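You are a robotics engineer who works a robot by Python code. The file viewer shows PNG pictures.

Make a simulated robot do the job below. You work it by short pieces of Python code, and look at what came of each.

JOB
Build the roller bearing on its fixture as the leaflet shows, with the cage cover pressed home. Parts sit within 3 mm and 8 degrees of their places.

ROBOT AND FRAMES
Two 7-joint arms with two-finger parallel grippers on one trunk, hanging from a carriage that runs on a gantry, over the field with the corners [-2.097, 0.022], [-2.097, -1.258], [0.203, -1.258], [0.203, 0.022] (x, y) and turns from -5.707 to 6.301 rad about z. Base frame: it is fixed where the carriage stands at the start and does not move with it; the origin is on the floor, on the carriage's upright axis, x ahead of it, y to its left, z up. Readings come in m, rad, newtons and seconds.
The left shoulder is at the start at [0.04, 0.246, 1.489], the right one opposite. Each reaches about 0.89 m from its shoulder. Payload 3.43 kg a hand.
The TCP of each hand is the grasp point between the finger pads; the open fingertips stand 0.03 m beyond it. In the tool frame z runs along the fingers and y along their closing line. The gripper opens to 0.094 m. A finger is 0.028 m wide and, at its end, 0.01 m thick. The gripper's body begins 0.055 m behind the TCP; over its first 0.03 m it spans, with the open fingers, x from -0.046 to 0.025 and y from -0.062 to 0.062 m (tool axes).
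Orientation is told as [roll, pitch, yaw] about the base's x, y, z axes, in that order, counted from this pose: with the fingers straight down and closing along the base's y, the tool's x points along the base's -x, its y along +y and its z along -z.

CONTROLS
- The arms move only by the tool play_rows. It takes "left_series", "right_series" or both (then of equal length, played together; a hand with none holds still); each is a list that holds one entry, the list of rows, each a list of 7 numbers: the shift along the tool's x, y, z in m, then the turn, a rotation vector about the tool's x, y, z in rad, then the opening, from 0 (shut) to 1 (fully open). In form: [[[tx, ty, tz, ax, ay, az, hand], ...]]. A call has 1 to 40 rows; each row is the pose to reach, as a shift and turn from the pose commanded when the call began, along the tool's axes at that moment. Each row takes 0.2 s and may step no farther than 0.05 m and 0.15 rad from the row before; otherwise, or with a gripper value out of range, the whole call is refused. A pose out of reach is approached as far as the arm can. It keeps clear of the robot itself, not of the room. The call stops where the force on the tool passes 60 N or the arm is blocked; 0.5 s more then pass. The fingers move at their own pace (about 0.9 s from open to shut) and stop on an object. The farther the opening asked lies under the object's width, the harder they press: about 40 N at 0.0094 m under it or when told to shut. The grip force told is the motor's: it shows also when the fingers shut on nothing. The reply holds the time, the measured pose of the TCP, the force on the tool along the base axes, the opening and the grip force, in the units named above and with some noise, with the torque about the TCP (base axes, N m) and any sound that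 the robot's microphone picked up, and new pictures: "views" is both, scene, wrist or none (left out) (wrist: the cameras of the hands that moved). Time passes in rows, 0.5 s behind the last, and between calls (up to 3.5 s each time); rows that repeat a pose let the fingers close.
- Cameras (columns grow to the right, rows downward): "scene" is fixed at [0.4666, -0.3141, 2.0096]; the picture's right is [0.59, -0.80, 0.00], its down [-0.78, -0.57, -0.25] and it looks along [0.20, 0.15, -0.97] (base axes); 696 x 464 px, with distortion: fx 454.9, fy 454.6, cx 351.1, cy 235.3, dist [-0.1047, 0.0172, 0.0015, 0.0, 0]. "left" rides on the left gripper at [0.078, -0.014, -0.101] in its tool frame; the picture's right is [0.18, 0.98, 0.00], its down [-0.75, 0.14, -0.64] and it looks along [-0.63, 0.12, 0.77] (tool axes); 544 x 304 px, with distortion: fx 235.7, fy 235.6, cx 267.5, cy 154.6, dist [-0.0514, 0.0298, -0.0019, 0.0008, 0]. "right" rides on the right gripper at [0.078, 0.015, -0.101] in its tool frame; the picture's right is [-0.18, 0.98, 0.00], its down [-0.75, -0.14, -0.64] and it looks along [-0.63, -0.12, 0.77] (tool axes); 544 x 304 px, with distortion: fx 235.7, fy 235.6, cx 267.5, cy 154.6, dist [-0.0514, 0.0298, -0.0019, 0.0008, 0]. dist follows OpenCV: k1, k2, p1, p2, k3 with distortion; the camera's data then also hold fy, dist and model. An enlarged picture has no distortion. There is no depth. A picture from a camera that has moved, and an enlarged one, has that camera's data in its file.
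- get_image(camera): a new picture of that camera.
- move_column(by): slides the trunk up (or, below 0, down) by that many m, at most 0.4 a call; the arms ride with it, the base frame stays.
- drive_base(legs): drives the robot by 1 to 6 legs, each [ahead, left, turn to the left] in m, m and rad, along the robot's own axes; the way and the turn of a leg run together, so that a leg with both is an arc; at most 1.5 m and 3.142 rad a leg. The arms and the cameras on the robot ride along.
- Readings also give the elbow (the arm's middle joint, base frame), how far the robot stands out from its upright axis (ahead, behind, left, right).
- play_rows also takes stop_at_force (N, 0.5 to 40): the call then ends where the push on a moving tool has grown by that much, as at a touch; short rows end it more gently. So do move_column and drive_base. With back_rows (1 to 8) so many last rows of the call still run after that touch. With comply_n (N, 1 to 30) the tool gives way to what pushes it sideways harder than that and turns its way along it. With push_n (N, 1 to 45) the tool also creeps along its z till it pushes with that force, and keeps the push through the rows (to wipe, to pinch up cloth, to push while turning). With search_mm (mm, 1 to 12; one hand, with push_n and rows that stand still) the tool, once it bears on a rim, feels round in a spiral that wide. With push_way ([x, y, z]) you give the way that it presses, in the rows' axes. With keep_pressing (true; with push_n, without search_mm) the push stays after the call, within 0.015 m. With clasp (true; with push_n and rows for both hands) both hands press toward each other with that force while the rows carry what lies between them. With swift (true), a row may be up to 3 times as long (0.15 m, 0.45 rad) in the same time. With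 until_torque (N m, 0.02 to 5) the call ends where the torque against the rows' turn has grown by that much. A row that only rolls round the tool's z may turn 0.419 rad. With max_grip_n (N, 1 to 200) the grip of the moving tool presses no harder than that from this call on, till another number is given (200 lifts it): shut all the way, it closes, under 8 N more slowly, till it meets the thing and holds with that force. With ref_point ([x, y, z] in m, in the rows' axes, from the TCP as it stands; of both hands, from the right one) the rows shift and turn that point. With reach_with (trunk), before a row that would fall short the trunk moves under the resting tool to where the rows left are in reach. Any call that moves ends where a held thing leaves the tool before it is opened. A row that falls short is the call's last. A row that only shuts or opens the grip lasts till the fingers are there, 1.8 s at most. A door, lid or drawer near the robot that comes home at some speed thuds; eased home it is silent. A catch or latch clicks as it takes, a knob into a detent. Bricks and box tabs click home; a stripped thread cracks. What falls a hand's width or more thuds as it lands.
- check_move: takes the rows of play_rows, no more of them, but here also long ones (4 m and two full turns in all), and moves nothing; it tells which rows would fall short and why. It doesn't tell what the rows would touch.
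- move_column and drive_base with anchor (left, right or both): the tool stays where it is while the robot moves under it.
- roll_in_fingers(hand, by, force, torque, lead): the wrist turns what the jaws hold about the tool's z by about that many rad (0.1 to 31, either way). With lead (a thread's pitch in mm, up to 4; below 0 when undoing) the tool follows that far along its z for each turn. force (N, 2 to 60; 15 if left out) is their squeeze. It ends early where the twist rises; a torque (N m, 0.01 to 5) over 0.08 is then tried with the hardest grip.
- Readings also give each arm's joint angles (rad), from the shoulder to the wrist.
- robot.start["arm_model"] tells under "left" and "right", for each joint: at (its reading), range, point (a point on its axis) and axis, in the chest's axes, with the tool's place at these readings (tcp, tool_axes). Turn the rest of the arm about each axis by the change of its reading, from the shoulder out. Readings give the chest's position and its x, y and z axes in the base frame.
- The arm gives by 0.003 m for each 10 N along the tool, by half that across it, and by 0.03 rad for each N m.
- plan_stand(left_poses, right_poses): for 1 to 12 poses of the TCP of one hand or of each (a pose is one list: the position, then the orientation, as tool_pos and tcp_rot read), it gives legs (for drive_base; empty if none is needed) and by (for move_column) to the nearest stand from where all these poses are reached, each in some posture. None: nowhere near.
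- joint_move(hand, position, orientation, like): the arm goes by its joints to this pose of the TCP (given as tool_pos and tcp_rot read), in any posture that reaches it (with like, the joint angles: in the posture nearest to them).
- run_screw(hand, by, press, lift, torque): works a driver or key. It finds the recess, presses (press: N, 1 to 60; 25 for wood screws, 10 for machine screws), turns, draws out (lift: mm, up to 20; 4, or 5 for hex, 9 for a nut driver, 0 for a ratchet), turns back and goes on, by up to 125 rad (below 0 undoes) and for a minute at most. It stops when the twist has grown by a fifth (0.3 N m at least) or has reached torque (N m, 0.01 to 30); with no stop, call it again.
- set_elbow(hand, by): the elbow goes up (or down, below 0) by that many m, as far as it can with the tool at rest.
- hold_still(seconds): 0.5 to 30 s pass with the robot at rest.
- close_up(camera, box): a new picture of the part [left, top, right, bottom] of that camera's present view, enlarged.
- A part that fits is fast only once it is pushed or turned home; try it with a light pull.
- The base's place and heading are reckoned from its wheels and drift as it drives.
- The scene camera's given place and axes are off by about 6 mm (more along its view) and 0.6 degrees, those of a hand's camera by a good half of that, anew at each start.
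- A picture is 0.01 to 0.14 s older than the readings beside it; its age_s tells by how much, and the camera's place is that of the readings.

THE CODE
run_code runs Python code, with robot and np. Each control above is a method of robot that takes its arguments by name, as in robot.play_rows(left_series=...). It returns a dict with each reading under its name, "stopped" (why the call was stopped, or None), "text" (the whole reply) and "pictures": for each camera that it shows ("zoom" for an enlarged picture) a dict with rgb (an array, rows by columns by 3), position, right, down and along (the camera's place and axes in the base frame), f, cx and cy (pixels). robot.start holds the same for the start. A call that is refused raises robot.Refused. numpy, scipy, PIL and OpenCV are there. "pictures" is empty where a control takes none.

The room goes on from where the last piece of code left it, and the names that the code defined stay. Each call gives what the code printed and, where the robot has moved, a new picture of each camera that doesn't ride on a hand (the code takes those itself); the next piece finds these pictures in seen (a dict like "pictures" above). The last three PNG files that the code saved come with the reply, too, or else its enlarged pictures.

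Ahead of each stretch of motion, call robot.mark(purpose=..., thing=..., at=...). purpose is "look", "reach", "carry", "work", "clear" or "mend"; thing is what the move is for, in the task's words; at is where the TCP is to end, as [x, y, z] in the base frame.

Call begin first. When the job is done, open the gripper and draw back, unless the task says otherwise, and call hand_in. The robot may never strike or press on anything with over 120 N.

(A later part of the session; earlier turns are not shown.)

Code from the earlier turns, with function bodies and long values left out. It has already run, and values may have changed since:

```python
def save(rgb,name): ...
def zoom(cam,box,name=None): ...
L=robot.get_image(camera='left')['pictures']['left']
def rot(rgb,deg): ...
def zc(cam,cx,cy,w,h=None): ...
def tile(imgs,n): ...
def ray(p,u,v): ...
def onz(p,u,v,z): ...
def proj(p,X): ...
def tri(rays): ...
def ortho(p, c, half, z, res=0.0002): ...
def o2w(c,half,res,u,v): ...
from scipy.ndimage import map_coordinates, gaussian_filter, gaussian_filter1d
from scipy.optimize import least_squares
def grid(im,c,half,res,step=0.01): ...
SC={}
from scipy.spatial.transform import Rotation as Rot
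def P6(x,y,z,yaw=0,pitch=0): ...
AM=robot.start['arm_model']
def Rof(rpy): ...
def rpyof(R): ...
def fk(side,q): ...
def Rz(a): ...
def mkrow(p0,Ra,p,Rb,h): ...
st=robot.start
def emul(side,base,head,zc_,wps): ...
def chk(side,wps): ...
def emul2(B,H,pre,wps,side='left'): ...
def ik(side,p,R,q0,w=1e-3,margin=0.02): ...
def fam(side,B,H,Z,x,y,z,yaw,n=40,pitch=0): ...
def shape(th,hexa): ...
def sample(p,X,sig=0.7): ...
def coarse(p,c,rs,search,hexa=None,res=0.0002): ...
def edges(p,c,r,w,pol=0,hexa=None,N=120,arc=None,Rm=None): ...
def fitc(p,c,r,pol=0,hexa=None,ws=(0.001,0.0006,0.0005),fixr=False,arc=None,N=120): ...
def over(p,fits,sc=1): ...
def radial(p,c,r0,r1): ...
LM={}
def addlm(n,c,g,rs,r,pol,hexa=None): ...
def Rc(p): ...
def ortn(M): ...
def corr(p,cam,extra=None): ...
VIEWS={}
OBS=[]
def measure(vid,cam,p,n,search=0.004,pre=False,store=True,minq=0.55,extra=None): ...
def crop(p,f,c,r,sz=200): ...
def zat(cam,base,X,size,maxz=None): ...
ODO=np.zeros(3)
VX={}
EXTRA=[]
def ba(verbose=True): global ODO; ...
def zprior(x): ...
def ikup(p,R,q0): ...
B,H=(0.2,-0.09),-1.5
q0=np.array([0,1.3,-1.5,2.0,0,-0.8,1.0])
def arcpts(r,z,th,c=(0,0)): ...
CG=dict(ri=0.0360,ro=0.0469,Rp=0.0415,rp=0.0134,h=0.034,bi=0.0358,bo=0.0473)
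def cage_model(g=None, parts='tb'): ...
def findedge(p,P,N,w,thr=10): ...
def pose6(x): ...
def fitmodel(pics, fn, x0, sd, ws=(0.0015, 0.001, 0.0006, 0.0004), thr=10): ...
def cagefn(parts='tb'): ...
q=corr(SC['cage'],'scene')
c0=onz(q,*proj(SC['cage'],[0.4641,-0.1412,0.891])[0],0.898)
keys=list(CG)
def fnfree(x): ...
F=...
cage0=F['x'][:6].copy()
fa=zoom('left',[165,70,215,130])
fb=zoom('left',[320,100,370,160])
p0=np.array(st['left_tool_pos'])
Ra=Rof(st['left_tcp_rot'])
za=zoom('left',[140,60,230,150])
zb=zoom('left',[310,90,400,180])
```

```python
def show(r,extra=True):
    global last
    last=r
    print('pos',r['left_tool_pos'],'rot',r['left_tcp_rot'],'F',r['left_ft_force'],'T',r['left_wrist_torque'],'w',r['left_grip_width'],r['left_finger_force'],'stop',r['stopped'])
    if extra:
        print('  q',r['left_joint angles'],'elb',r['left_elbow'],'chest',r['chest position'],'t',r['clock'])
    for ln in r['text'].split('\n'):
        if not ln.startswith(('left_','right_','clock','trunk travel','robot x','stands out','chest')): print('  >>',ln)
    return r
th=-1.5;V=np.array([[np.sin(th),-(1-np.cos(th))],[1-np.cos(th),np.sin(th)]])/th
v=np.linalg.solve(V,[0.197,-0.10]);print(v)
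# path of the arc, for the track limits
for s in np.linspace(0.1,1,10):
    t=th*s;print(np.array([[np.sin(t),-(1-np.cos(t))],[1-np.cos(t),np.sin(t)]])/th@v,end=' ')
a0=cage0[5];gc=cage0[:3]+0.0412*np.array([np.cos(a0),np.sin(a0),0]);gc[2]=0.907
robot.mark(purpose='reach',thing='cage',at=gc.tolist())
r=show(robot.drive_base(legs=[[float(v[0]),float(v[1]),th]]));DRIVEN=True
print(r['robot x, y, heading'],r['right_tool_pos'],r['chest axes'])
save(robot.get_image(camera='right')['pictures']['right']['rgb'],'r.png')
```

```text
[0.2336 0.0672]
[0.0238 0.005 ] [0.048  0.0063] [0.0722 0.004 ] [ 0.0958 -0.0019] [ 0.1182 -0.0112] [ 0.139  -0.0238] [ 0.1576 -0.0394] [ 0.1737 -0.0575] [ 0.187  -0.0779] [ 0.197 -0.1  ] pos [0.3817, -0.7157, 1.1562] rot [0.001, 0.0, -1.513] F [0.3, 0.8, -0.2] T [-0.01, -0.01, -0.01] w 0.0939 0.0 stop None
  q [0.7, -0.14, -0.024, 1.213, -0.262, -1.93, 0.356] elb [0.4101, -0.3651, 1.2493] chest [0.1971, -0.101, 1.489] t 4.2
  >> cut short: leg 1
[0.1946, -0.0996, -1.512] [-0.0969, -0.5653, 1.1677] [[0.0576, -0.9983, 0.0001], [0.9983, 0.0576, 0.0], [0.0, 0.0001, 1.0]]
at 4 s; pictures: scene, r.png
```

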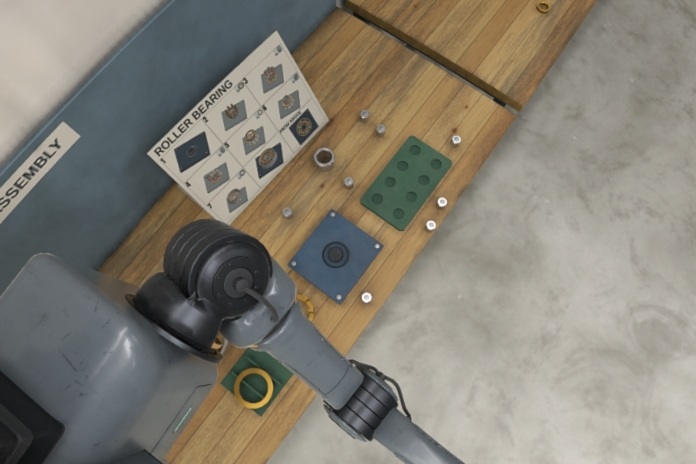

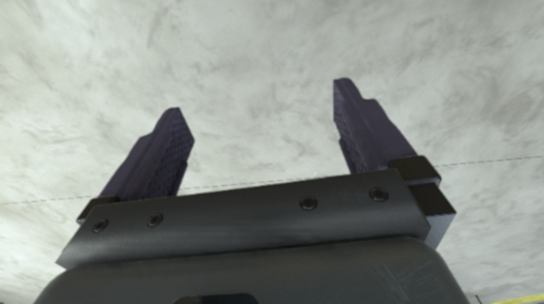

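```python
print({k:v for k,v in seen['scene'].items() if k in('position','right','along')})
p=zoom('scene',[140,25,335,230]);save(rot(over(p,[],2),-45)[330:1330,250:1400],'a.png')
def chest(r=None):
    r=r or last;return np.array(r['chest position']),np.array(r['chest axes']).T
def ikw(p,yaw,q0=None,dz=0):
    c,Rch=chest();return ikup(Rch.T@(np.array(p)-c-[0,0,dz]),Rch.T@Rof([0,0,yaw]),np.array([0,1.3,-1.5,2.0,0,-0.8,1.0]) if q0 is None else np.array(q0))
hov=[float(gc[0]),float(gc[1]),0.995];yaw=float(a0-np.pi/2)
q,e=ikw(hov,yaw);print(q,e)
r=show(robot.joint_move(hand='left',position=hov,orientation=[0,0,yaw],like=q.tolist()))
Lp=robot.get_image(camera='left')['pictures']['left'];save(over(Lp,[],2),'l.png')
```

```text
{'position': array([ 0.4666, -0.3141,  2.0096]), 'right': array([ 0.5944, -0.8042,  0.    ]), 'along': array([ 0.2038,  0.1507, -0.9673])}
[ 0.0412  1.4531 -1.5217  2.4093 -0.1553 -0.9509  1.5481] 1.2939570906944128e-05
pos [0.5017, -0.1385, 0.9955] rot [-0.002, -0.004, -1.659] F [-0.3, 0.3, -0.1] T [0.03, -0.01, 0.0] w 0.0939 0.1 stop None
  q [-0.01, 1.454, -1.475, 2.41, -0.138, -0.949, 1.527] elb [0.7769, -0.108, 1.4185] chest [0.197, -0.1011, 1.4891] t 8.1
at 8 s; pictures: scene, a.png, l.png
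```

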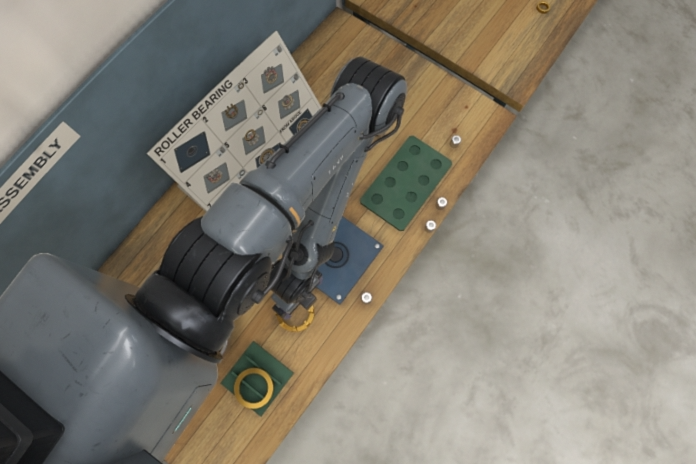

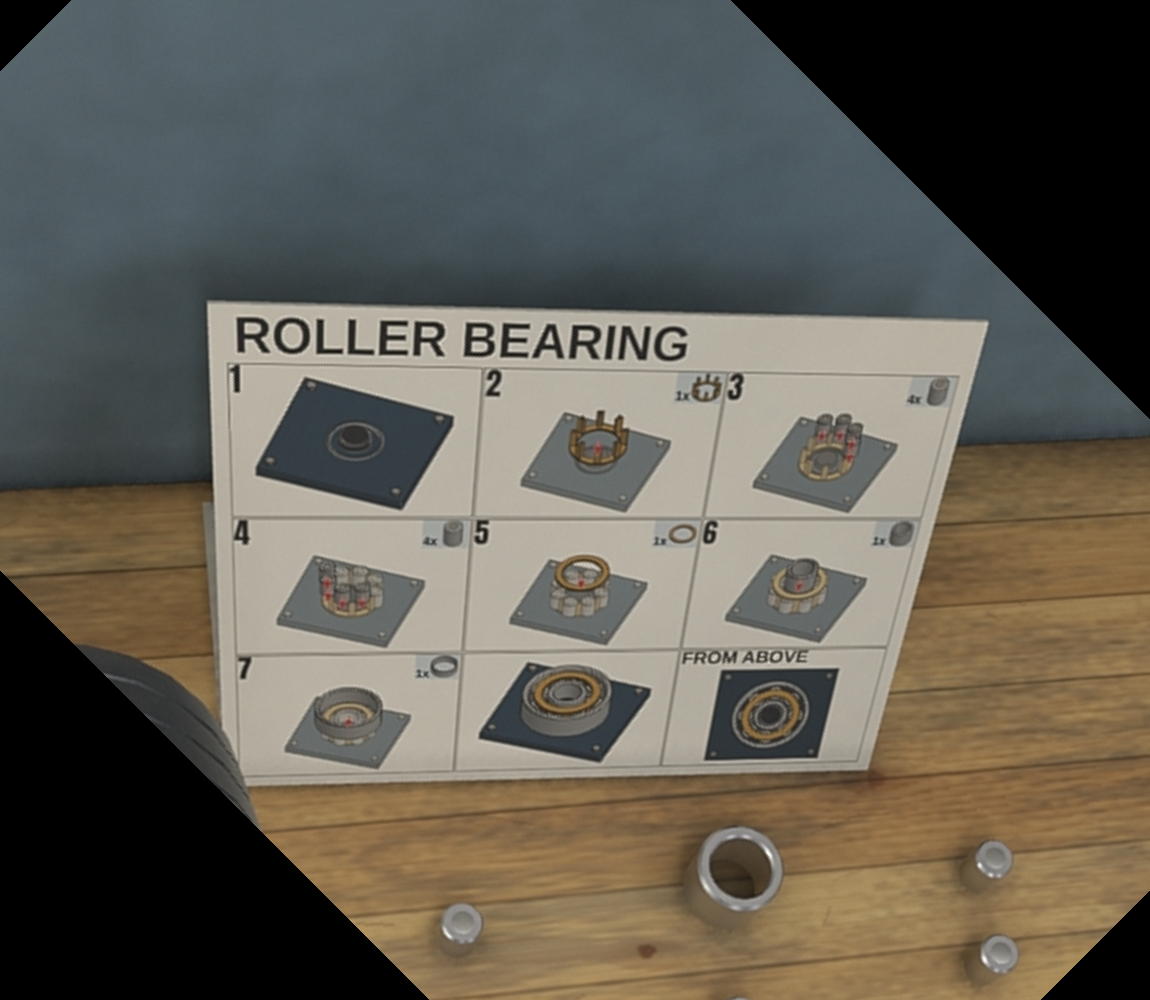

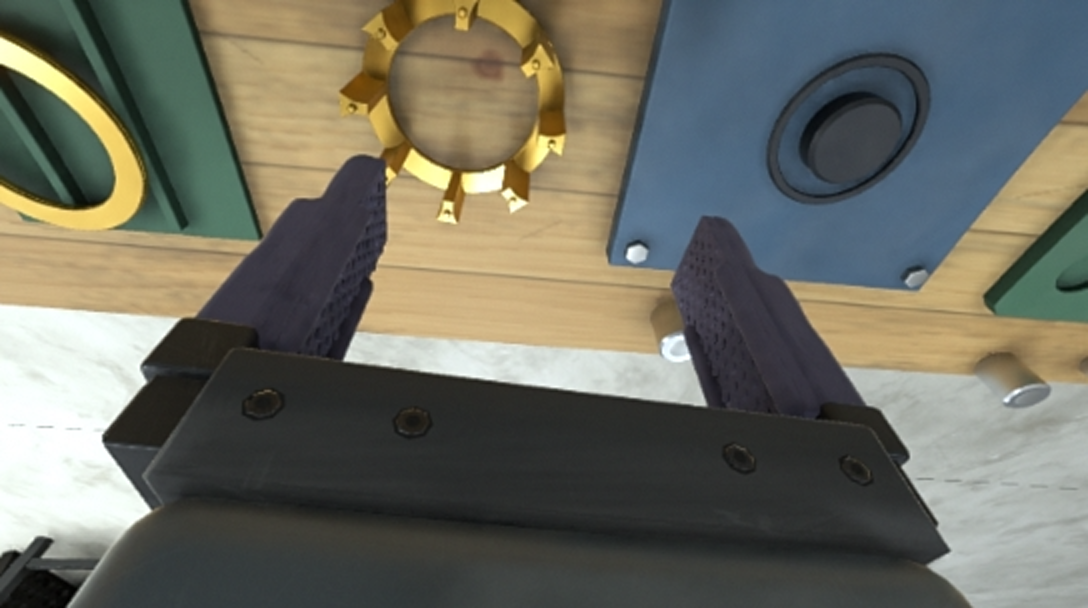

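```python
def pose(r=None):
    r=r or last;return np.array(r['left_tool_pos']),Rof(r['left_tcp_rot'])
def wrist():
    global Lp
    Lp=robot.get_image(camera='left')['pictures']['left'];return Lp
def visible(base,c,r):
    th=np.linspace(0,2*np.pi,24,endpoint=False);X=c+r*np.c_[np.cos(th),np.sin(th),0*th]
    q=corr(base,'left');dep=(X-q['position'])@q['along']
    if dep.min()<0.03: return 0
    uv=proj(q,X);ok=(uv[:,0]>3)&(uv[:,0]<541)&(uv[:,1]>3)&(uv[:,1]<301)
    ok&=~((uv[:,1]>172+(uv[:,0]-115)*0.12)&(uv[:,0]>50)&(uv[:,0]<480))
    p,Rm=pose();o=Rm.T@(q['position']-p);D=(X-q['position'])@Rm;w=last['left_grip_width']/2
    for z,t in ((0.03,0.011),(0.015,0.012),(0.005,0.018),(-0.015,0.02),(-0.035,0.02)):
        Q=o+D*((z-o[2])/D[:,2])[:,None]
        ok&=~((np.abs(Q[:,0])<0.016)&(np.abs(Q[:,1])>w)&(np.abs(Q[:,1])<w+t)&(o[2]+D[:,2]>z))
    return ok.mean()
def survey(vid,search=0.003,skip=(),png='s.png',maxd=0.5,verbose=True):
    base=wrist();ims=[];out=[]
    for n,l in LM.items():
        if not l['live'] or n in skip or np.linalg.norm(l['c']-base['position'])>maxd or visible(base,l['c'],l['r'])<0.7: continue
        d=l['c']-base['position']
        if -d[2]/np.linalg.norm(d)<0.42: continue
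        p=zat('left',base,l['c'],max(0.035,2.8*max(l['rs'])+2*search))
        f=measure(vid,'left',p,n,search,minq=0.6)
        if f is not None and f['ok']:
            if abs(f['r']/l['r']-1)>0.06: OBS.pop();continue
            out.append('%s(%.1f,%.1f r%.2f q%.2f)'%(n,*((f['c']-l['c'])[:2]*1e3),f['r']*1e3,f['q']))
            ims.append(crop(corr(p,'left'),f,f['c'],max(l['rs'])*1.3))
    if verbose: print(vid,' '.join(out))
    if ims and png: save(tile(ims,6),png)
survey('v1',0.009)
ba()
print(cage0)
def rescene(key,X,old,z):
    return onz(corr(SC[key],'scene'),*proj(old,X)[0],z)
cage_uv=proj(SC['cage'],[0.4641,-0.1412,0.891])[0]
qs=corr(SC['cage'],'scene');c0=onz(qs,*cage_uv,LM['r0']['c'][2]+0.004)
pw=zat('left',Lp,c0-[0,0,0.015],0.11);qw=corr(pw,'left',VX['v1'])
F=fitmodel([qs,qw],cagefn(),np.r_[c0,0,0,cage0[5]-ODO[2]],[.003,.003,.003,1e-6,1e-6,.05],ws=(0.002,0.0015,0.001,0.0006,0.0004))
print(F['x'],np.degrees(F['x'][5]),F['n'],F['tot'])
save(over(qw,[proj(qw,cagefn()(F['x'])[0])],2),'a.png')
```

```text
v1 r7(3.3,5.6 r7.14 q0.70) b1(3.6,5.5 r5.30 q0.95) b2(3.8,5.9 r5.21 q0.88) spig(7.1,2.3 r18.10 q0.88)
BA n 40 median mm 0.034 bad []
 left [-1.0174 -0.4625  1.6376 -2.5431 -2.1707 -1.5468] sd [2.161  2.1337 2.2772 2.3738 2.6062 3.0489]
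 spig [ 644.9443 -123.2789  886.2851] [2.5894 2.532 ]
 scene [ -3.3277   4.683  -11.8124  13.9069  -3.4855  -1.1237] odo [-5.1606 -5.0018  0.2838]
 z {'bolt': '0.8789+-0.0029', 'cover': '0.8700+-0.0104', 'inner': '0.8996+-0.0030', 'outer': '0.8950+-0.0104', 'roll': '0.8900+-0.0029', 'spig': '0.8863+-0.0029', 'tray': '0.8669+-0.0030'}
[ 0.4614 -0.1349  0.898   0.      0.     -0.0859]
[ 0.4662 -0.1297  0.8945  0.     -0.     -0.0863] -4.945779219300288 430 400
at 8 s; pictures: s.png, a.png
```

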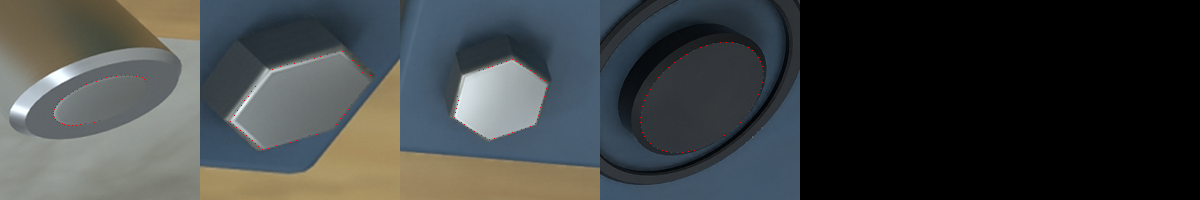

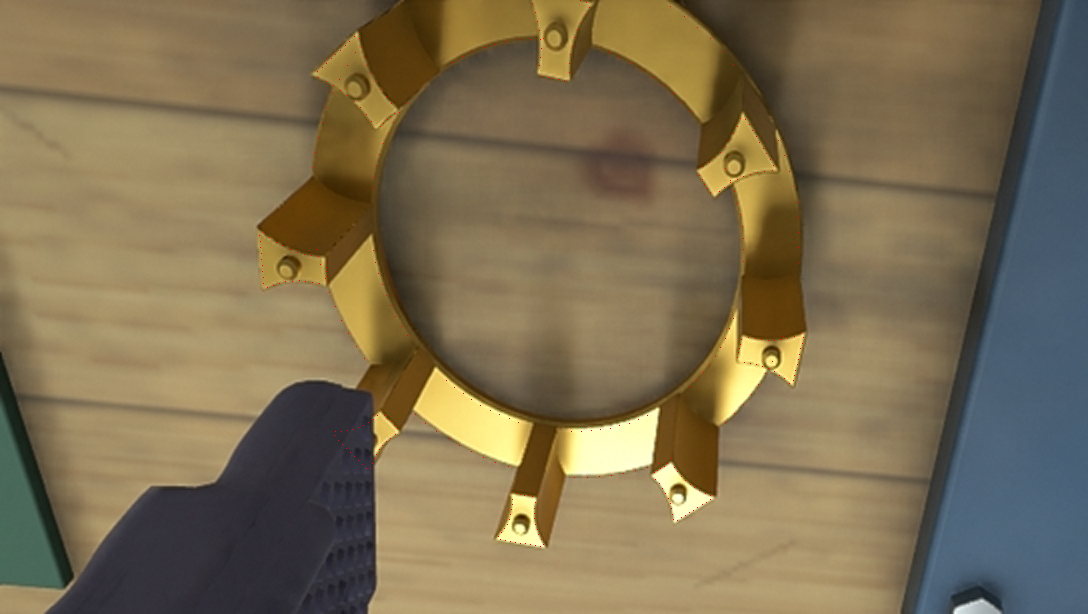

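```python
cage0=F['x'].copy()
# finger corners as a soft tie between camera and tool
_p0=np.array(st['left_tool_pos']);_Ra=Rof(st['left_tcp_rot'])
CT_p=_Ra.T@(L['position']-_p0);CT_R=_Ra.T@ortn(Rc(L))
FD=np.array([Rc(p).T@ray(p,*uv)[1] for p,uv in ((za,(299,68)),(za,(301,210)),(zb,(257,62)),(zb,(203,180)))])
def fingers(cal,z=0.03):
    o=CT_p+CT_R@cal[:3];D=Rot.from_rotvec(cal[3:]).apply(FD)@CT_R.T
    return o+D*((z-o[2])/D[:,2])[:,None]
EXTRA.append(lambda x: fingers(x[6:12]).mean(0)[:2]/[0.0007,0.0004])
ba()
qs=corr(SC['cage'],'scene');qw=corr(pw,'left',VX['v1'])
F=fitmodel([qs,qw],cagefn(),np.r_[onz(qs,*cage_uv,LM['r0']['c'][2]+0.0045),0,0,cage0[5]],[.003,.003,.003,1e-6,1e-6,.05],ws=(0.002,0.0015,0.001,0.0006,0.0004))
cage0=F['x'].copy();print(cage0,F['n'])
from scipy.spatial.transform import Slerp
CMD=dict(p=np.array(hov),R=Rof([0,0,yaw]),h=1.0)
def path(pts,rad):
    pts=[np.array(p,float) for p in pts];out=[pts[0]]
    for i in range(1,len(pts)-1):
        a,b,c=pts[i-1:i+2];la=np.linalg.norm(a-b);lc=np.linalg.norm(c-b);r=rad[i-1] if np.ndim(rad) else rad
        s=b+(a-b)*min(r/la,1 if i==1 else .5);e=b+(c-b)*min(r/lc,1 if i==len(pts)-2 else .5)
        out+=[(1-t)**2*s+2*t*(1-t)*b+t*t*e for t in np.linspace(0,1,15)]
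    out.append(pts[-1]);out=np.array(out)
    return out,np.r_[0,np.cumsum(np.linalg.norm(np.diff(out,axis=0),axis=1)+1e-9)]
def plan(pts,Rb=None,w=None,step=0.04,rad=0.03,rs=(0,1),hs=(0,1),hold=0,start=None):
    C=start or CMD;p0,Ra,h0=C['p'],C['R'],C['h'];Rb=Ra if Rb is None else Rb;h1=h0 if w is None else w/0.094
    P,s=path([p0]+list(pts),rad);Ltot=s[-1];rv=Rot.from_matrix(Ra.T@Rb).as_rotvec()
    n=max(2,int(np.ceil(Ltot/step)))
    while True:
        t=np.arange(n)+0.5;k=min(2.5,n/2);vel=np.minimum(1,np.minimum(t,n-t)/k);u=np.cumsum(vel)/vel.sum()
        ur=np.clip((u-rs[0])/(rs[1]-rs[0]),0,1)
        if np.diff(np.r_[0,u]).max()*Ltot<=step*1.001 and np.diff(np.r_[0,ur]).max()*np.linalg.norm(rv)<=0.14: break
        n+=1
    uh=np.clip((u-hs[0])/(hs[1]-hs[0]),0,1)
    X=np.stack([np.interp(u*Ltot,s,P[:,k]) for k in range(3)],-1)
    rows=[[float(v) for v in np.r_[Ra.T@(x-p0),rv*a,np.clip(h0+(h1-h0)*b,0,1)]] for x,a,b in zip(X,ur,uh)]
    return rows+[rows[-1]]*hold,dict(p=X[-1],R=Rb,h=h1)
def play(rows,end,extra=False,**kw):
    r=show(robot.play_rows(left_series=[rows],**kw),extra)
    if r['stopped'] or 'short' in r['text'] or any(k in kw for k in('push_n','comply_n')):
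        p,Rm=pose(r);CMD.update(p=p,R=end['R'] if not 'comply_n' in kw else Rm,h=end['h'])
    else: CMD.update(end)
    return r
def go(pts,Rb=None,w=None,step=0.04,rad=0.03,rs=(0,1),hs=(0,1),hold=0,check=True,extra=True,**kw):
    rows,end=plan(pts,Rb,w,step,rad,rs,hs,hold)
    if check:
        t=robot.check_move(left_series=[rows])['text']
        if not t.startswith('every row'): raise RuntimeError(t)
    return play(rows,end,extra,**kw)
def grip(w,**kw):
    h=w/0.094;return play([[0,0,0,0,0,0,h]],dict(CMD,h=h),**kw)
a0=cage0[5];gc=cage0[:3]+0.0412*np.array([np.cos(a0),np.sin(a0),0])+[0,0,0.011];print('target',gc)
robot.mark(purpose='reach',thing='cage',at=gc.tolist())
go([gc+[0,0,0.04],gc],Rof([0,0,a0-np.pi/2]),w=0.032,step=0.02,hs=(0,0.5))
survey('v2');ba()
save(over(Lp,[],2),'l.png')
```

```text
BA n 40 median mm 0.035 bad []
 left [-3.018   0.6768  1.8188 -2.5189 -2.8859 -0.5523] sd [0.5112 0.7746 2.2496 2.3642 2.5171 2.913 ]
 spig [ 642.8249 -124.5527  887.1602] [1.0618 1.6324]
 scene [ -3.6276   6.8963 -12.1289  13.887   -3.4282   0.0596] odo [-2.1366 -5.3348  0.2699]
 z {'bolt': '0.8798+-0.0028', 'cover': '0.8709+-0.0104', 'inner': '0.9005+-0.0028', 'outer': '0.8959+-0.0104', 'roll': '0.8909+-0.0027', 'spig': '0.8872+-0.0028', 'tray': '0.8678+-0.0029'}
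[ 0.4643 -0.1308  0.8953  0.     -0.     -0.0876] 453
target [ 0.5053 -0.1344  0.9063]
pos [0.5068, -0.1345, 0.9055] rot [0.0, -0.004, -1.659] F [0.5, -0.4, 0.6] T [0.03, 0.02, 0.0] w 0.0316 0.1 stop None
  q [-0.042, 1.26, -1.482, 2.117, -0.061, -0.855, 1.443] elb [0.7587, -0.106, 1.3556] chest [0.1971, -0.101, 1.4891] t 9.7
  >> left joints allow a turn about the tool's z of: [4.712, -1.571]
v2 b1(0.6,-1.8 r5.40 q0.61)
BA n 41 median mm 0.039 bad []
 left [-3.044   0.5191  1.5036 -3.8532 -2.8148 -0.6213] sd [0.5098 0.7584 2.196  2.2614 2.5165 2.9045]
 spig [ 642.276  -124.7957  888.04  ] [0.9144 1.5346]
 scene [ -4.9207   7.566  -11.0187  14.1059  -2.485    0.4089] odo [-1.647  -4.6128  0.6999]
 z {'bolt': '0.8808+-0.0024', 'cover': '0.8720+-0.0103', 'inner': '0.9017+-0.0024', 'outer': '0.8970+-0.0103', 'roll': '0.8920+-0.0024', 'spig': '0.8880+-0.0024', 'tray': '0.8690+-0.0024'}
at 10 s; pictures: scene, s.png, l.png
```

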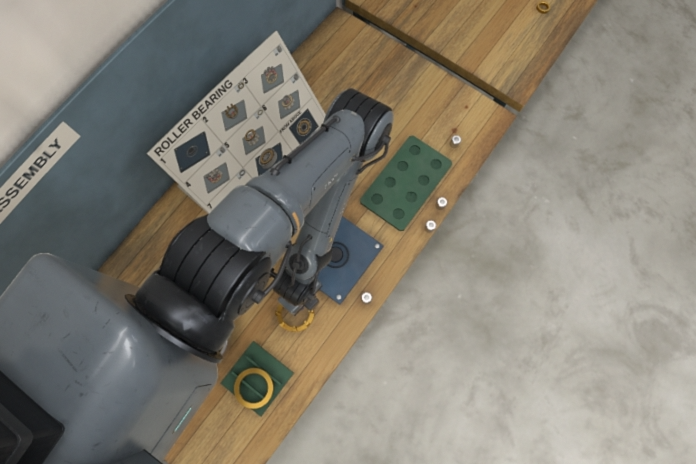

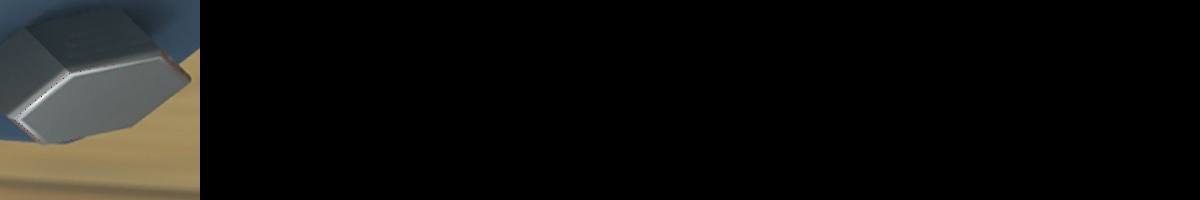

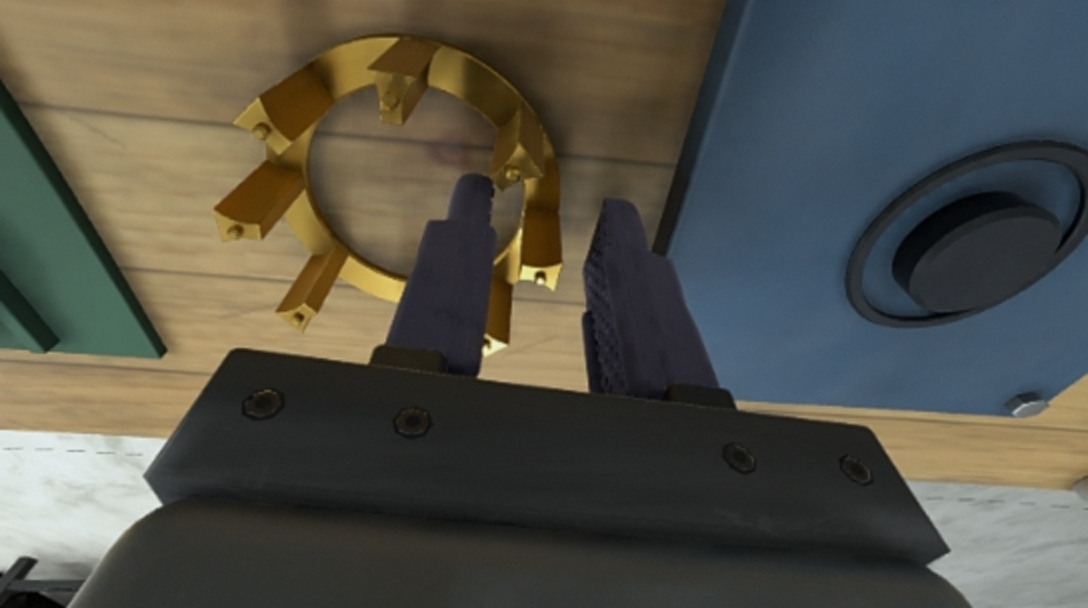

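```python
OBS[:]=[o for o in OBS if not(o[0]=='v2')]
p=zat('left',Lp,LM['spig']['c'],0.07);f=measure('v2','left',p,'spig',0.003,minq=0.4);print(f['c'],f['r'],f['q'],f['s'])
save(over(p,[f],2),'b.png')
ba()
def intool(X,cam=None):
    # via the camera's own reading, so that reading noise cancels
    cam=cam or Lp;Rt=ortn(Rc(cam))@CT_R.T;pt=np.array(cam['position'])-Rt@CT_p
    return Rt.T@(np.array(X)-pt)
def toolpose(cam=None):
    cam=cam or Lp;Rt=ortn(Rc(cam))@CT_R.T;return np.array(cam['position'])-Rt@CT_p,Rt
def cagepics(x):
    return [corr(zat('left',Lp,x[:3]+d-[0,0,0.012],0.075),'left') for d in (0.025*toolpose()[1][:,0],-0.025*toolpose()[1][:,0])]
def fitcage(x,pics,sd=(.003,.003,.003,.02,.02,.05),png='a.png',parts='tb',ws=(0.003,0.002,0.0015,0.001,0.0006,0.0004)):
    F=fitmodel(pics,cagefn(parts),x,sd,ws=ws)
    print('cage',F['x'][:3]*1e3,'tilt mrad',F['x'][3:5]*1e3,'yaw %.2f'%np.degrees(F['x'][5]),'n',F['n'],'sd',F['sd']*1e3)
    if png: save(tile([over(q,[proj(q,cagefn(parts)(F['x'])[0])],2) for q in pics],1),png)
    return F['x']
x=fitcage(cage0,cagepics(cage0))
print('post in tool',intool(x[:3]+pose6(x)@[0.0412,0,0])*1e3, toolpose()[0],rpyof(toolpose()[1]))
```

```text
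[ 0.642  -0.1257  0.888 ] 0.017701640591915386 0.525 0.6986707178943311
BA n 41 median mm 0.042 bad []
 left [-3.0176  0.3112  1.6624 -5.0659 -2.9306 -0.7541] sd [0.5091 0.7515 2.1929 2.1956 2.5166 2.8975]
 spig [ 642.3535 -125.2771  887.6678] [0.8854 1.5165]
 scene [ -5.8426   7.7809 -12.1486  14.0855  -1.2849  -0.0046] odo [-1.379  -4.0899  0.2994]
 z {'bolt': '0.8804+-0.0023', 'cover': '0.8717+-0.0103', 'inner': '0.9014+-0.0024', 'outer': '0.8967+-0.0103', 'roll': '0.8917+-0.0023', 'spig': '0.8877+-0.0023', 'tray': '0.8687+-0.0024'}
cage [ 463.2014 -131.8779  897.0249] tilt mrad [14.9674 -7.9164] yaw -4.78 n 311 sd [0.0326 0.0434 0.0693 1.0834 1.0347 0.8516]
post in tool [-2.2788 -0.1181  8.5837] [ 0.5046 -0.133   0.9059] [-0.0009 -0.0032 -1.6565]
at 10 s; pictures: b.png, a.png
```

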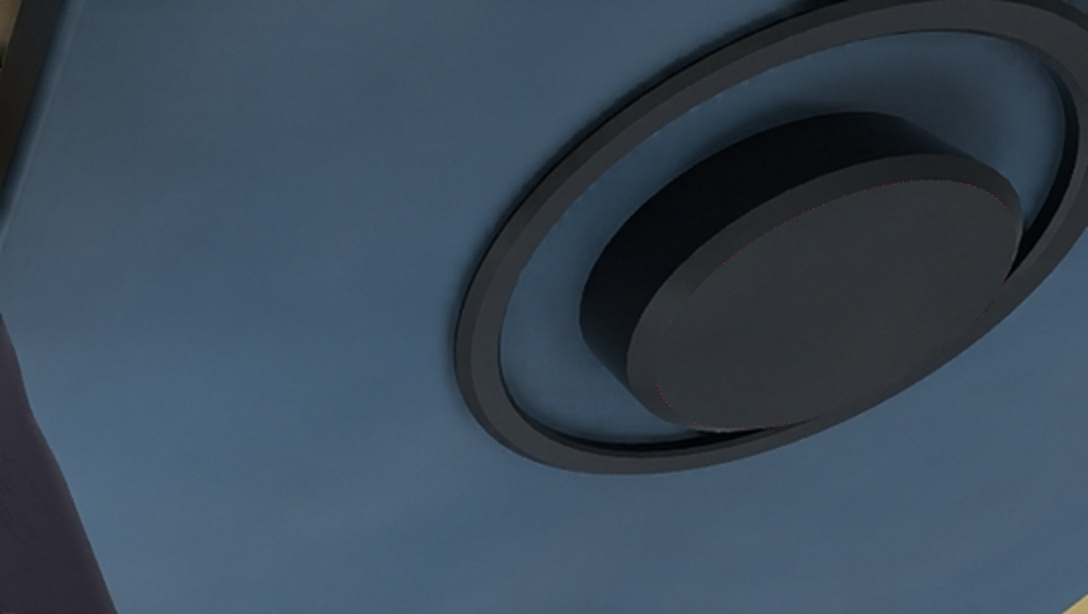

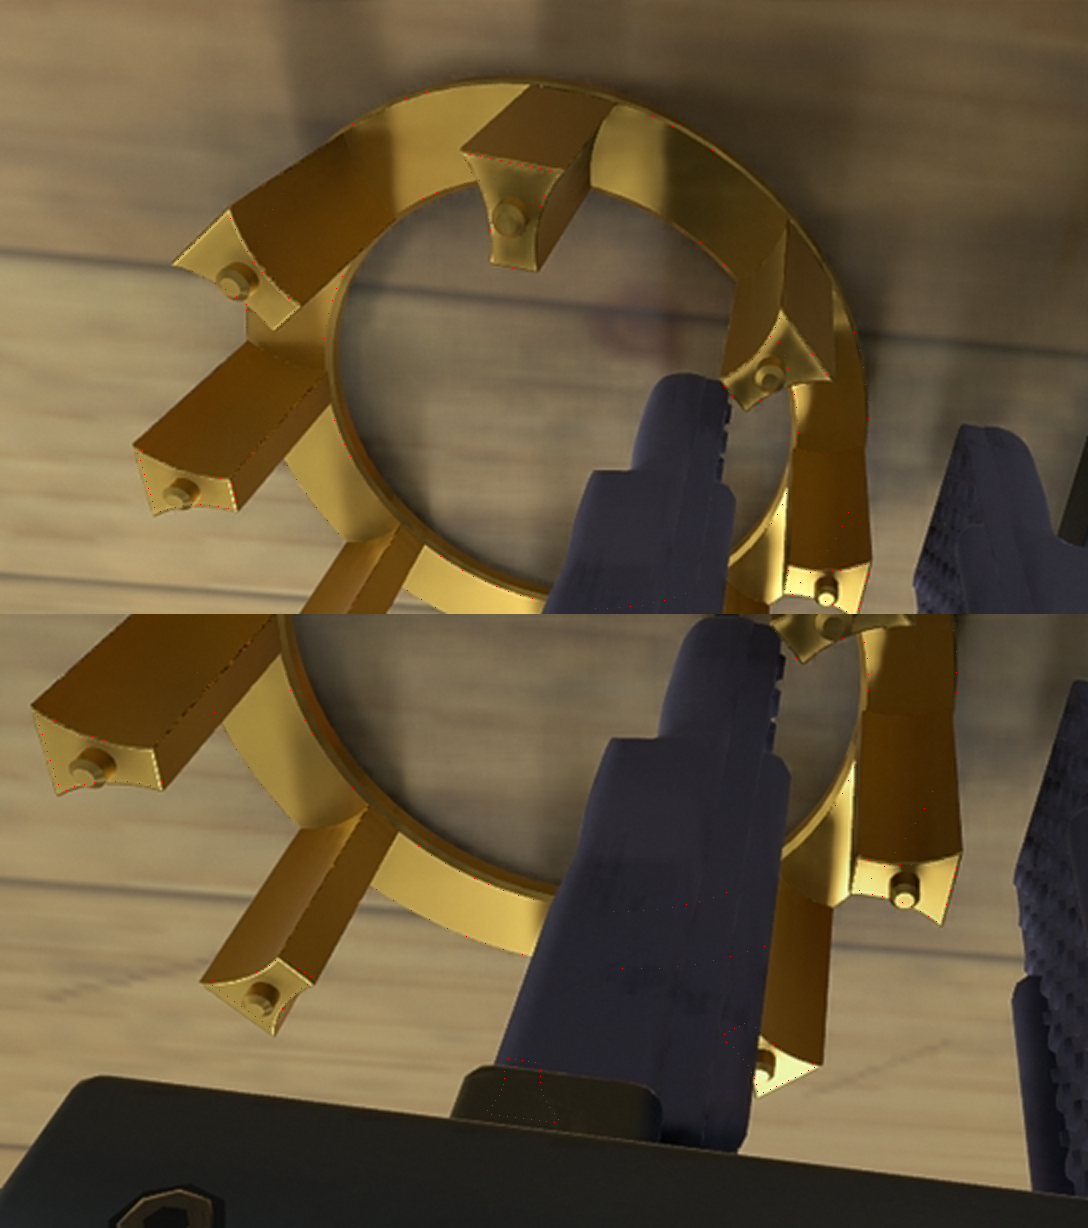

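```python
def fkw(r):
    c,Rch=chest(r);p,Rm,_=fk('left',r['left_joint angles']);return c+Rch@p,rpyof(ortn(Rch@Rm))
print('start',st['left_tool_pos'],fkw(st),VIEWS['left0']['pos'])
print('v1',r['left_tool_pos'],r['left_tcp_rot'],fkw(r),VIEWS['v1']['pos'])
print('v2',last['left_tool_pos'],last['left_tcp_rot'],fkw(last),VIEWS['v2']['pos'])
for rr,v in ((st,'left0'),(r,'v1'),(last,'v2')):
    p,Rm=pose(rr);V=VIEWS[v];Rt=V['R']@CT_R.T
    print(v,Rm.T@(V['pos']-p)*1e3,Rot.from_matrix(Rm.T@Rt).as_rotvec()*1e3,V['pos']-Rt@CT_p,rpyof(Rt))
w=wrist();print(w['position'],w['along'],w['age_s'],toolpose()[0])
print(last['text'])
```

```text
start [0.6238, 0.1483, 1.1572] (array([0.6238, 0.1477, 1.1557]), array([-0.0003,  0.0011,  0.0013])) [0.5468 0.1357 1.2584]
v1 [0.5017, -0.1385, 0.9955] [-0.002, -0.004, -1.659] (array([ 0.5017, -0.1391,  0.9952]), array([-0.0023, -0.0053, -1.6585])) [ 0.4953 -0.058   1.0952]
v2 [0.5068, -0.1345, 0.9055] [0.0, -0.004, -1.659] (array([ 0.5064, -0.1341,  0.9058]), array([-0.0007, -0.0026, -1.66  ])) [ 0.4987 -0.055   1.0069]
left0 [  76.9113  -12.6243 -101.2644] [ 0. -0.  0.] [0.6238 0.1483 1.1572] [-0.001 -0.001  0.001]
v1 [ 79.2239 -13.6663 -99.9906] [-1.4484 -1.8632 -1.2448] [ 0.5011 -0.1363  0.9944] [-0.0006 -0.0059 -1.6578]
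v2 [  78.0712  -15.0716 -101.7131] [ 0.858   0.7556 -2.5057] [ 0.5046 -0.133   0.9059] [-0.0009 -0.0032 -1.6565]
[ 0.4987 -0.055   1.0069] [ 0.0621 -0.6402 -0.7656] 0.052 [ 0.5046 -0.133   0.9059]
clock: 9.7
left_tool_pos: [0.5068, -0.1345, 0.9055]
left_tcp_rot: [0.0, -0.004, -1.659]
left_ft_force: [0.5, -0.4, 0.6]
left_wrist_torque: [0.03, 0.02, 0.0]
left_grip_width: 0.0316
left_finger_force: 0.1
left_joint angles: [-0.042, 1.26, -1.482, 2.117, -0.061, -0.855, 1.443]
left_elbow: [0.7587, -0.106, 1.3556]
right_tool_pos: [-0.0968, -0.5653, 1.1676]
right_tcp_rot: [0.001, 0.0, -1.515]
right_ft_force: [0.3, 0.4, -0.9]
right_wrist_torque: [-0.02, 0.01, -0.01]
right_grip_width: 0.0938
right_finger_force: 0.1
right_joint angles: [1.478, 1.012, -1.623, 1.868, -1.459, -0.086, 2.423]
right_elbow: [-0.3054, -0.3742, 1.4725]
left joints allow a turn about the tool's z of: [4.712, -1.571]
trunk travel left (down, up): [-0.642, 0.139]
robot x, y, heading: [0.1946, -0.0996, -1.512]
stands out: [0.51, 0.094, 0.631, 0.589]
chest position: [0.1971, -0.101, 1.4891]
chest axes: [[0.0574, -0.9984, 0.0], [0.9984, 0.0574, 0.0], [0.0, 0.0, 1.0]]
at 10 s; pictures: none, as the robot has not moved
```

```python
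CT_p=np.array([0.078,-0.0140,-0.101])
CT_R=Rot.from_rotvec(np.array([-0.2,-0.37,-1.25])*1e-3).as_matrix()@CT_R
LOG=[r,last]
_show=show
def show(r,extra=True):
    LOG.append(r);r['text']='\n'.join(l for l in r['text'].split('\n') if 'joints allow a turn' not in l);return _show(r,extra)
def fused(rr,cam):
    # mean of reading, joint model and camera data
    p1,R1=pose(rr);p2,e2=fkw(rr);p3,R3=toolpose(cam)
    return 0.45*p1+0.35*p2+0.2*p3,ortn(0.4*R1+0.3*Rof(e2)+0.3*R3)
def setpose(p,pt,Rt):
    p['position']=pt+Rt@CT_p;p['right'],p['down'],p['along']=(Rt@CT_R).T;return p
for rr,v in ((st,'left0'),(r,'v1'),(last,'v2')):
    V=VIEWS[v];cam=dict(position=V['pos'],right=V['R'][:,0],down=V['R'][:,1],along=V['R'][:,2])
    pt,Rt=fused(rr,cam);V['pos']=pt+Rt@CT_p;V['R']=Rt@CT_R
    if v=='v1': setpose(pw,pt,Rt)
def wrist():
    global Lp
    Lp=robot.get_image(camera='left')['pictures']['left'];setpose(Lp,*fused(last,Lp));return Lp
_zat=zat
def zat(cam,base,X,size):
    p=_zat(cam,base,X,size)
    for k in('position','right','down','along'): p[k]=np.array(base[k])
    return p
import inspect,types
c=ba.__code__
def patch(code,m):
    return code.replace(co_consts=tuple(patch(k,m) if isinstance(k,types.CodeType) else (m.get(k,k) if isinstance(k,float) else k) for k in code.co_consts))
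ba.__code__=patch(c,{0.00025:0.0005,0.0008:0.001})
ba();wrist()
pics=cagepics(x)
def fnfree(x):
    P,N,_=cage_model(dict(zip(keys,x[6:])));Rm=pose6(x);return P@Rm.T+x[:3],N@Rm.T
F=fitmodel(pics,fnfree,np.r_[x[:3],0,0,x[5],[CG[k] for k in keys]],[.003,.003,.003,.004,.004,.05,.0003,.0003,.00002,.0003,.003,.0003,.0003],ws=(0.003,0.002,0.0015,0.001,0.0006,0.0004))
print(F['x'][:6],np.degrees(F['x'][5]),dict(zip(keys,np.round(F['x'][6:]*1e3,2).tolist())),F['n'],F['tot'])
x=F['x'][:6];print('post in tool',intool(x[:3]+pose6(x)@[0.0412,0,0])*1e3)
save(tile([over(q,[proj(q,fnfree(F['x'])[0])],2) for q in pics],1),'a.png')
cage_pre=(intool(x[:3]),toolpose()[1].T@pose6(x))
grip(0,max_grip_n=35)
```

```text
BA n 41 median mm 0.028 bad []
 left [-1.9646  1.7294  1.3687 -3.7026 -3.2894 -0.7129] sd [0.5178 0.7691 2.2379 2.3432 2.565  2.9555]
 spig [ 642.9166 -126.1694  889.2462] [1.0979 1.6084]
 scene [-3.5548  6.9712 -9.8605 13.5431 -2.4692 -0.1068] odo [-2.627  -2.96    0.8722]
 z {'bolt': '0.8819+-0.0025', 'cover': '0.8730+-0.0103', 'inner': '0.9026+-0.0026', 'outer': '0.8980+-0.0103', 'roll': '0.8930+-0.0025', 'spig': '0.8892+-0.0025', 'tray': '0.8700+-0.0026'}
[ 0.4649 -0.1325  0.8979  0.0001  0.0007 -0.0869] -4.978922690782293 {'ri': 35.68, 'ro': 46.56, 'Rp': 41.41, 'rp': 13.51, 'h': 32.62, 'bi': 36.17, 'bo': 46.99} 389 400
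post in tool [-1.8344 -0.3039  7.9039]
pos [0.5057, -0.1352, 0.9055] rot [-0.002, -0.004, -1.657] F [-0.8, 0.8, 0.4] T [0.03, -0.12, -0.02] w 0.0109 35.7 stop None
at 11 s; pictures: scene, a.png
```

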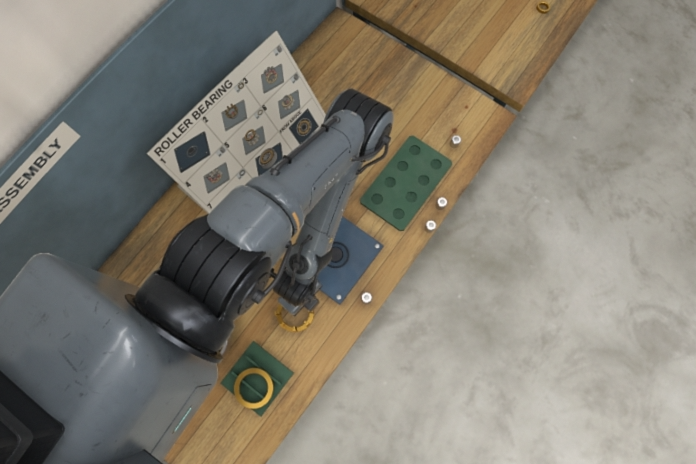

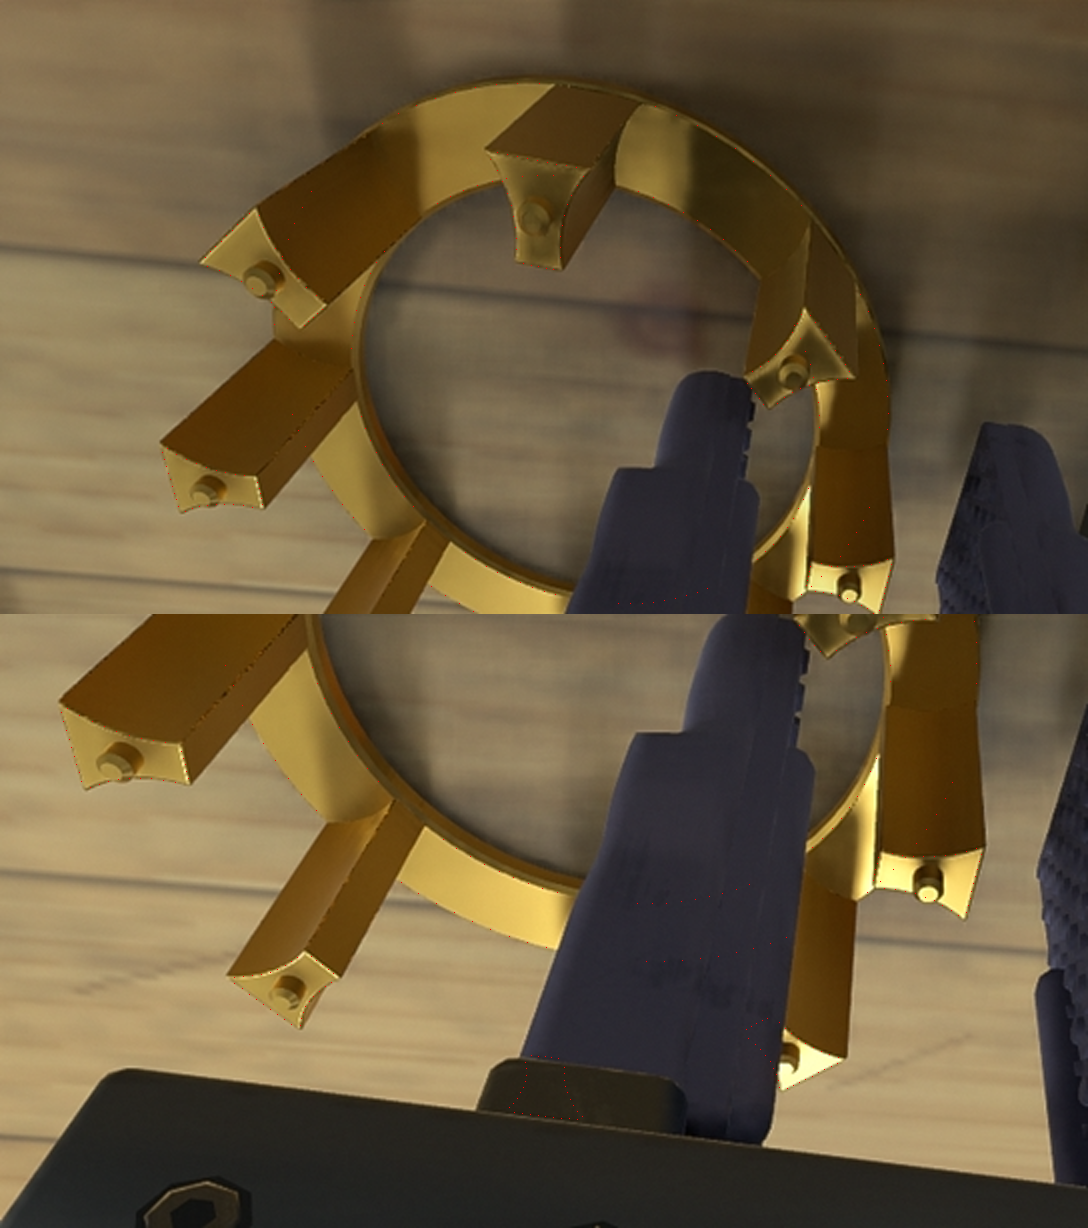

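```python
CG.update(h=0.0326,ri=0.03575,ro=0.04655,rp=0.01355,bi=0.03615,bo=0.04697)
CMD['R']=Rof([-0.0013,-0.004,a0-np.pi/2]);CMD['p']=np.array([0.5057,-0.1346,0.9057])
FC=LM['spig']['c'].copy()
aT=np.radians(-22.5);RT=Rof([0,0,aT-np.pi/2])
tgt=np.r_[(FC-RT@cage_pre[0])[:2],0.9057+0.016]
robot.mark(purpose='carry',thing='cage',at=tgt.tolist())
hi=0.9057+0.046
go([np.r_[CMD['p'][:2],hi],np.r_[tgt[:2],hi],tgt+[0,0,0.008]],RT,step=0.03,rad=0.02,rs=(0.15,0.85))
survey('v3');ba()
pt,Rt=toolpose();x=fitcage(np.r_[pt+Rt@cage_pre[0],0,0,aT],cagepics(np.r_[pt+Rt@cage_pre[0]]))
save(over(Lp,[],2),'l.png')
```

```text
pos [0.6809, -0.1404, 0.9299] rot [-0.003, 0.004, -1.964] F [0.5, 0.6, -3.2] T [-0.01, -0.09, -0.02] w 0.0109 35.6 stop None
  q [-0.042, 1.593, -1.435, 1.972, -0.106, -0.375, 1.162] elb [0.7864, -0.1089, 1.4644] chest [0.197, -0.101, 1.4891] t 13.6
v3 r7(0.0,-0.0 r7.13 q1.00) b1(0.0,0.0 r5.23 q0.89) spig(-0.2,-0.1 r17.62 q1.00) t1(0.5,-0.1 r14.95 q0.93)
BA n 45 median mm 0.034 bad []
 left [-2.0082  1.5398  1.355  -5.08   -3.0738 -0.6175] sd [0.4921 0.7203 1.9401 1.866  1.9111 2.1183]
 spig [ 642.8082 -126.1594  889.4307] [0.5742 1.11  ]
 scene [-4.8097  8.457  -9.838  14.8146 -1.4485 -0.2055] odo [-2.2972 -2.7429  0.8265]
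 z {'bolt': '0.8821+-0.0018', 'cover': '0.8732+-0.0102', 'inner': '0.9030+-0.0019', 'outer': '0.8982+-0.0102', 'roll': '0.8932+-0.0018', 'spig': '0.8894+-0.0017', 'tray': '0.8703+-0.0018'}
cage [ 641.7759 -125.0767  921.6742] tilt mrad [ 6.2073 -1.0015] yaw -22.56 n 352 sd [0.036  0.0352 0.0664 0.8966 0.8573 0.7087]
at 14 s; pictures: scene, s.png, a.png, l.png
```

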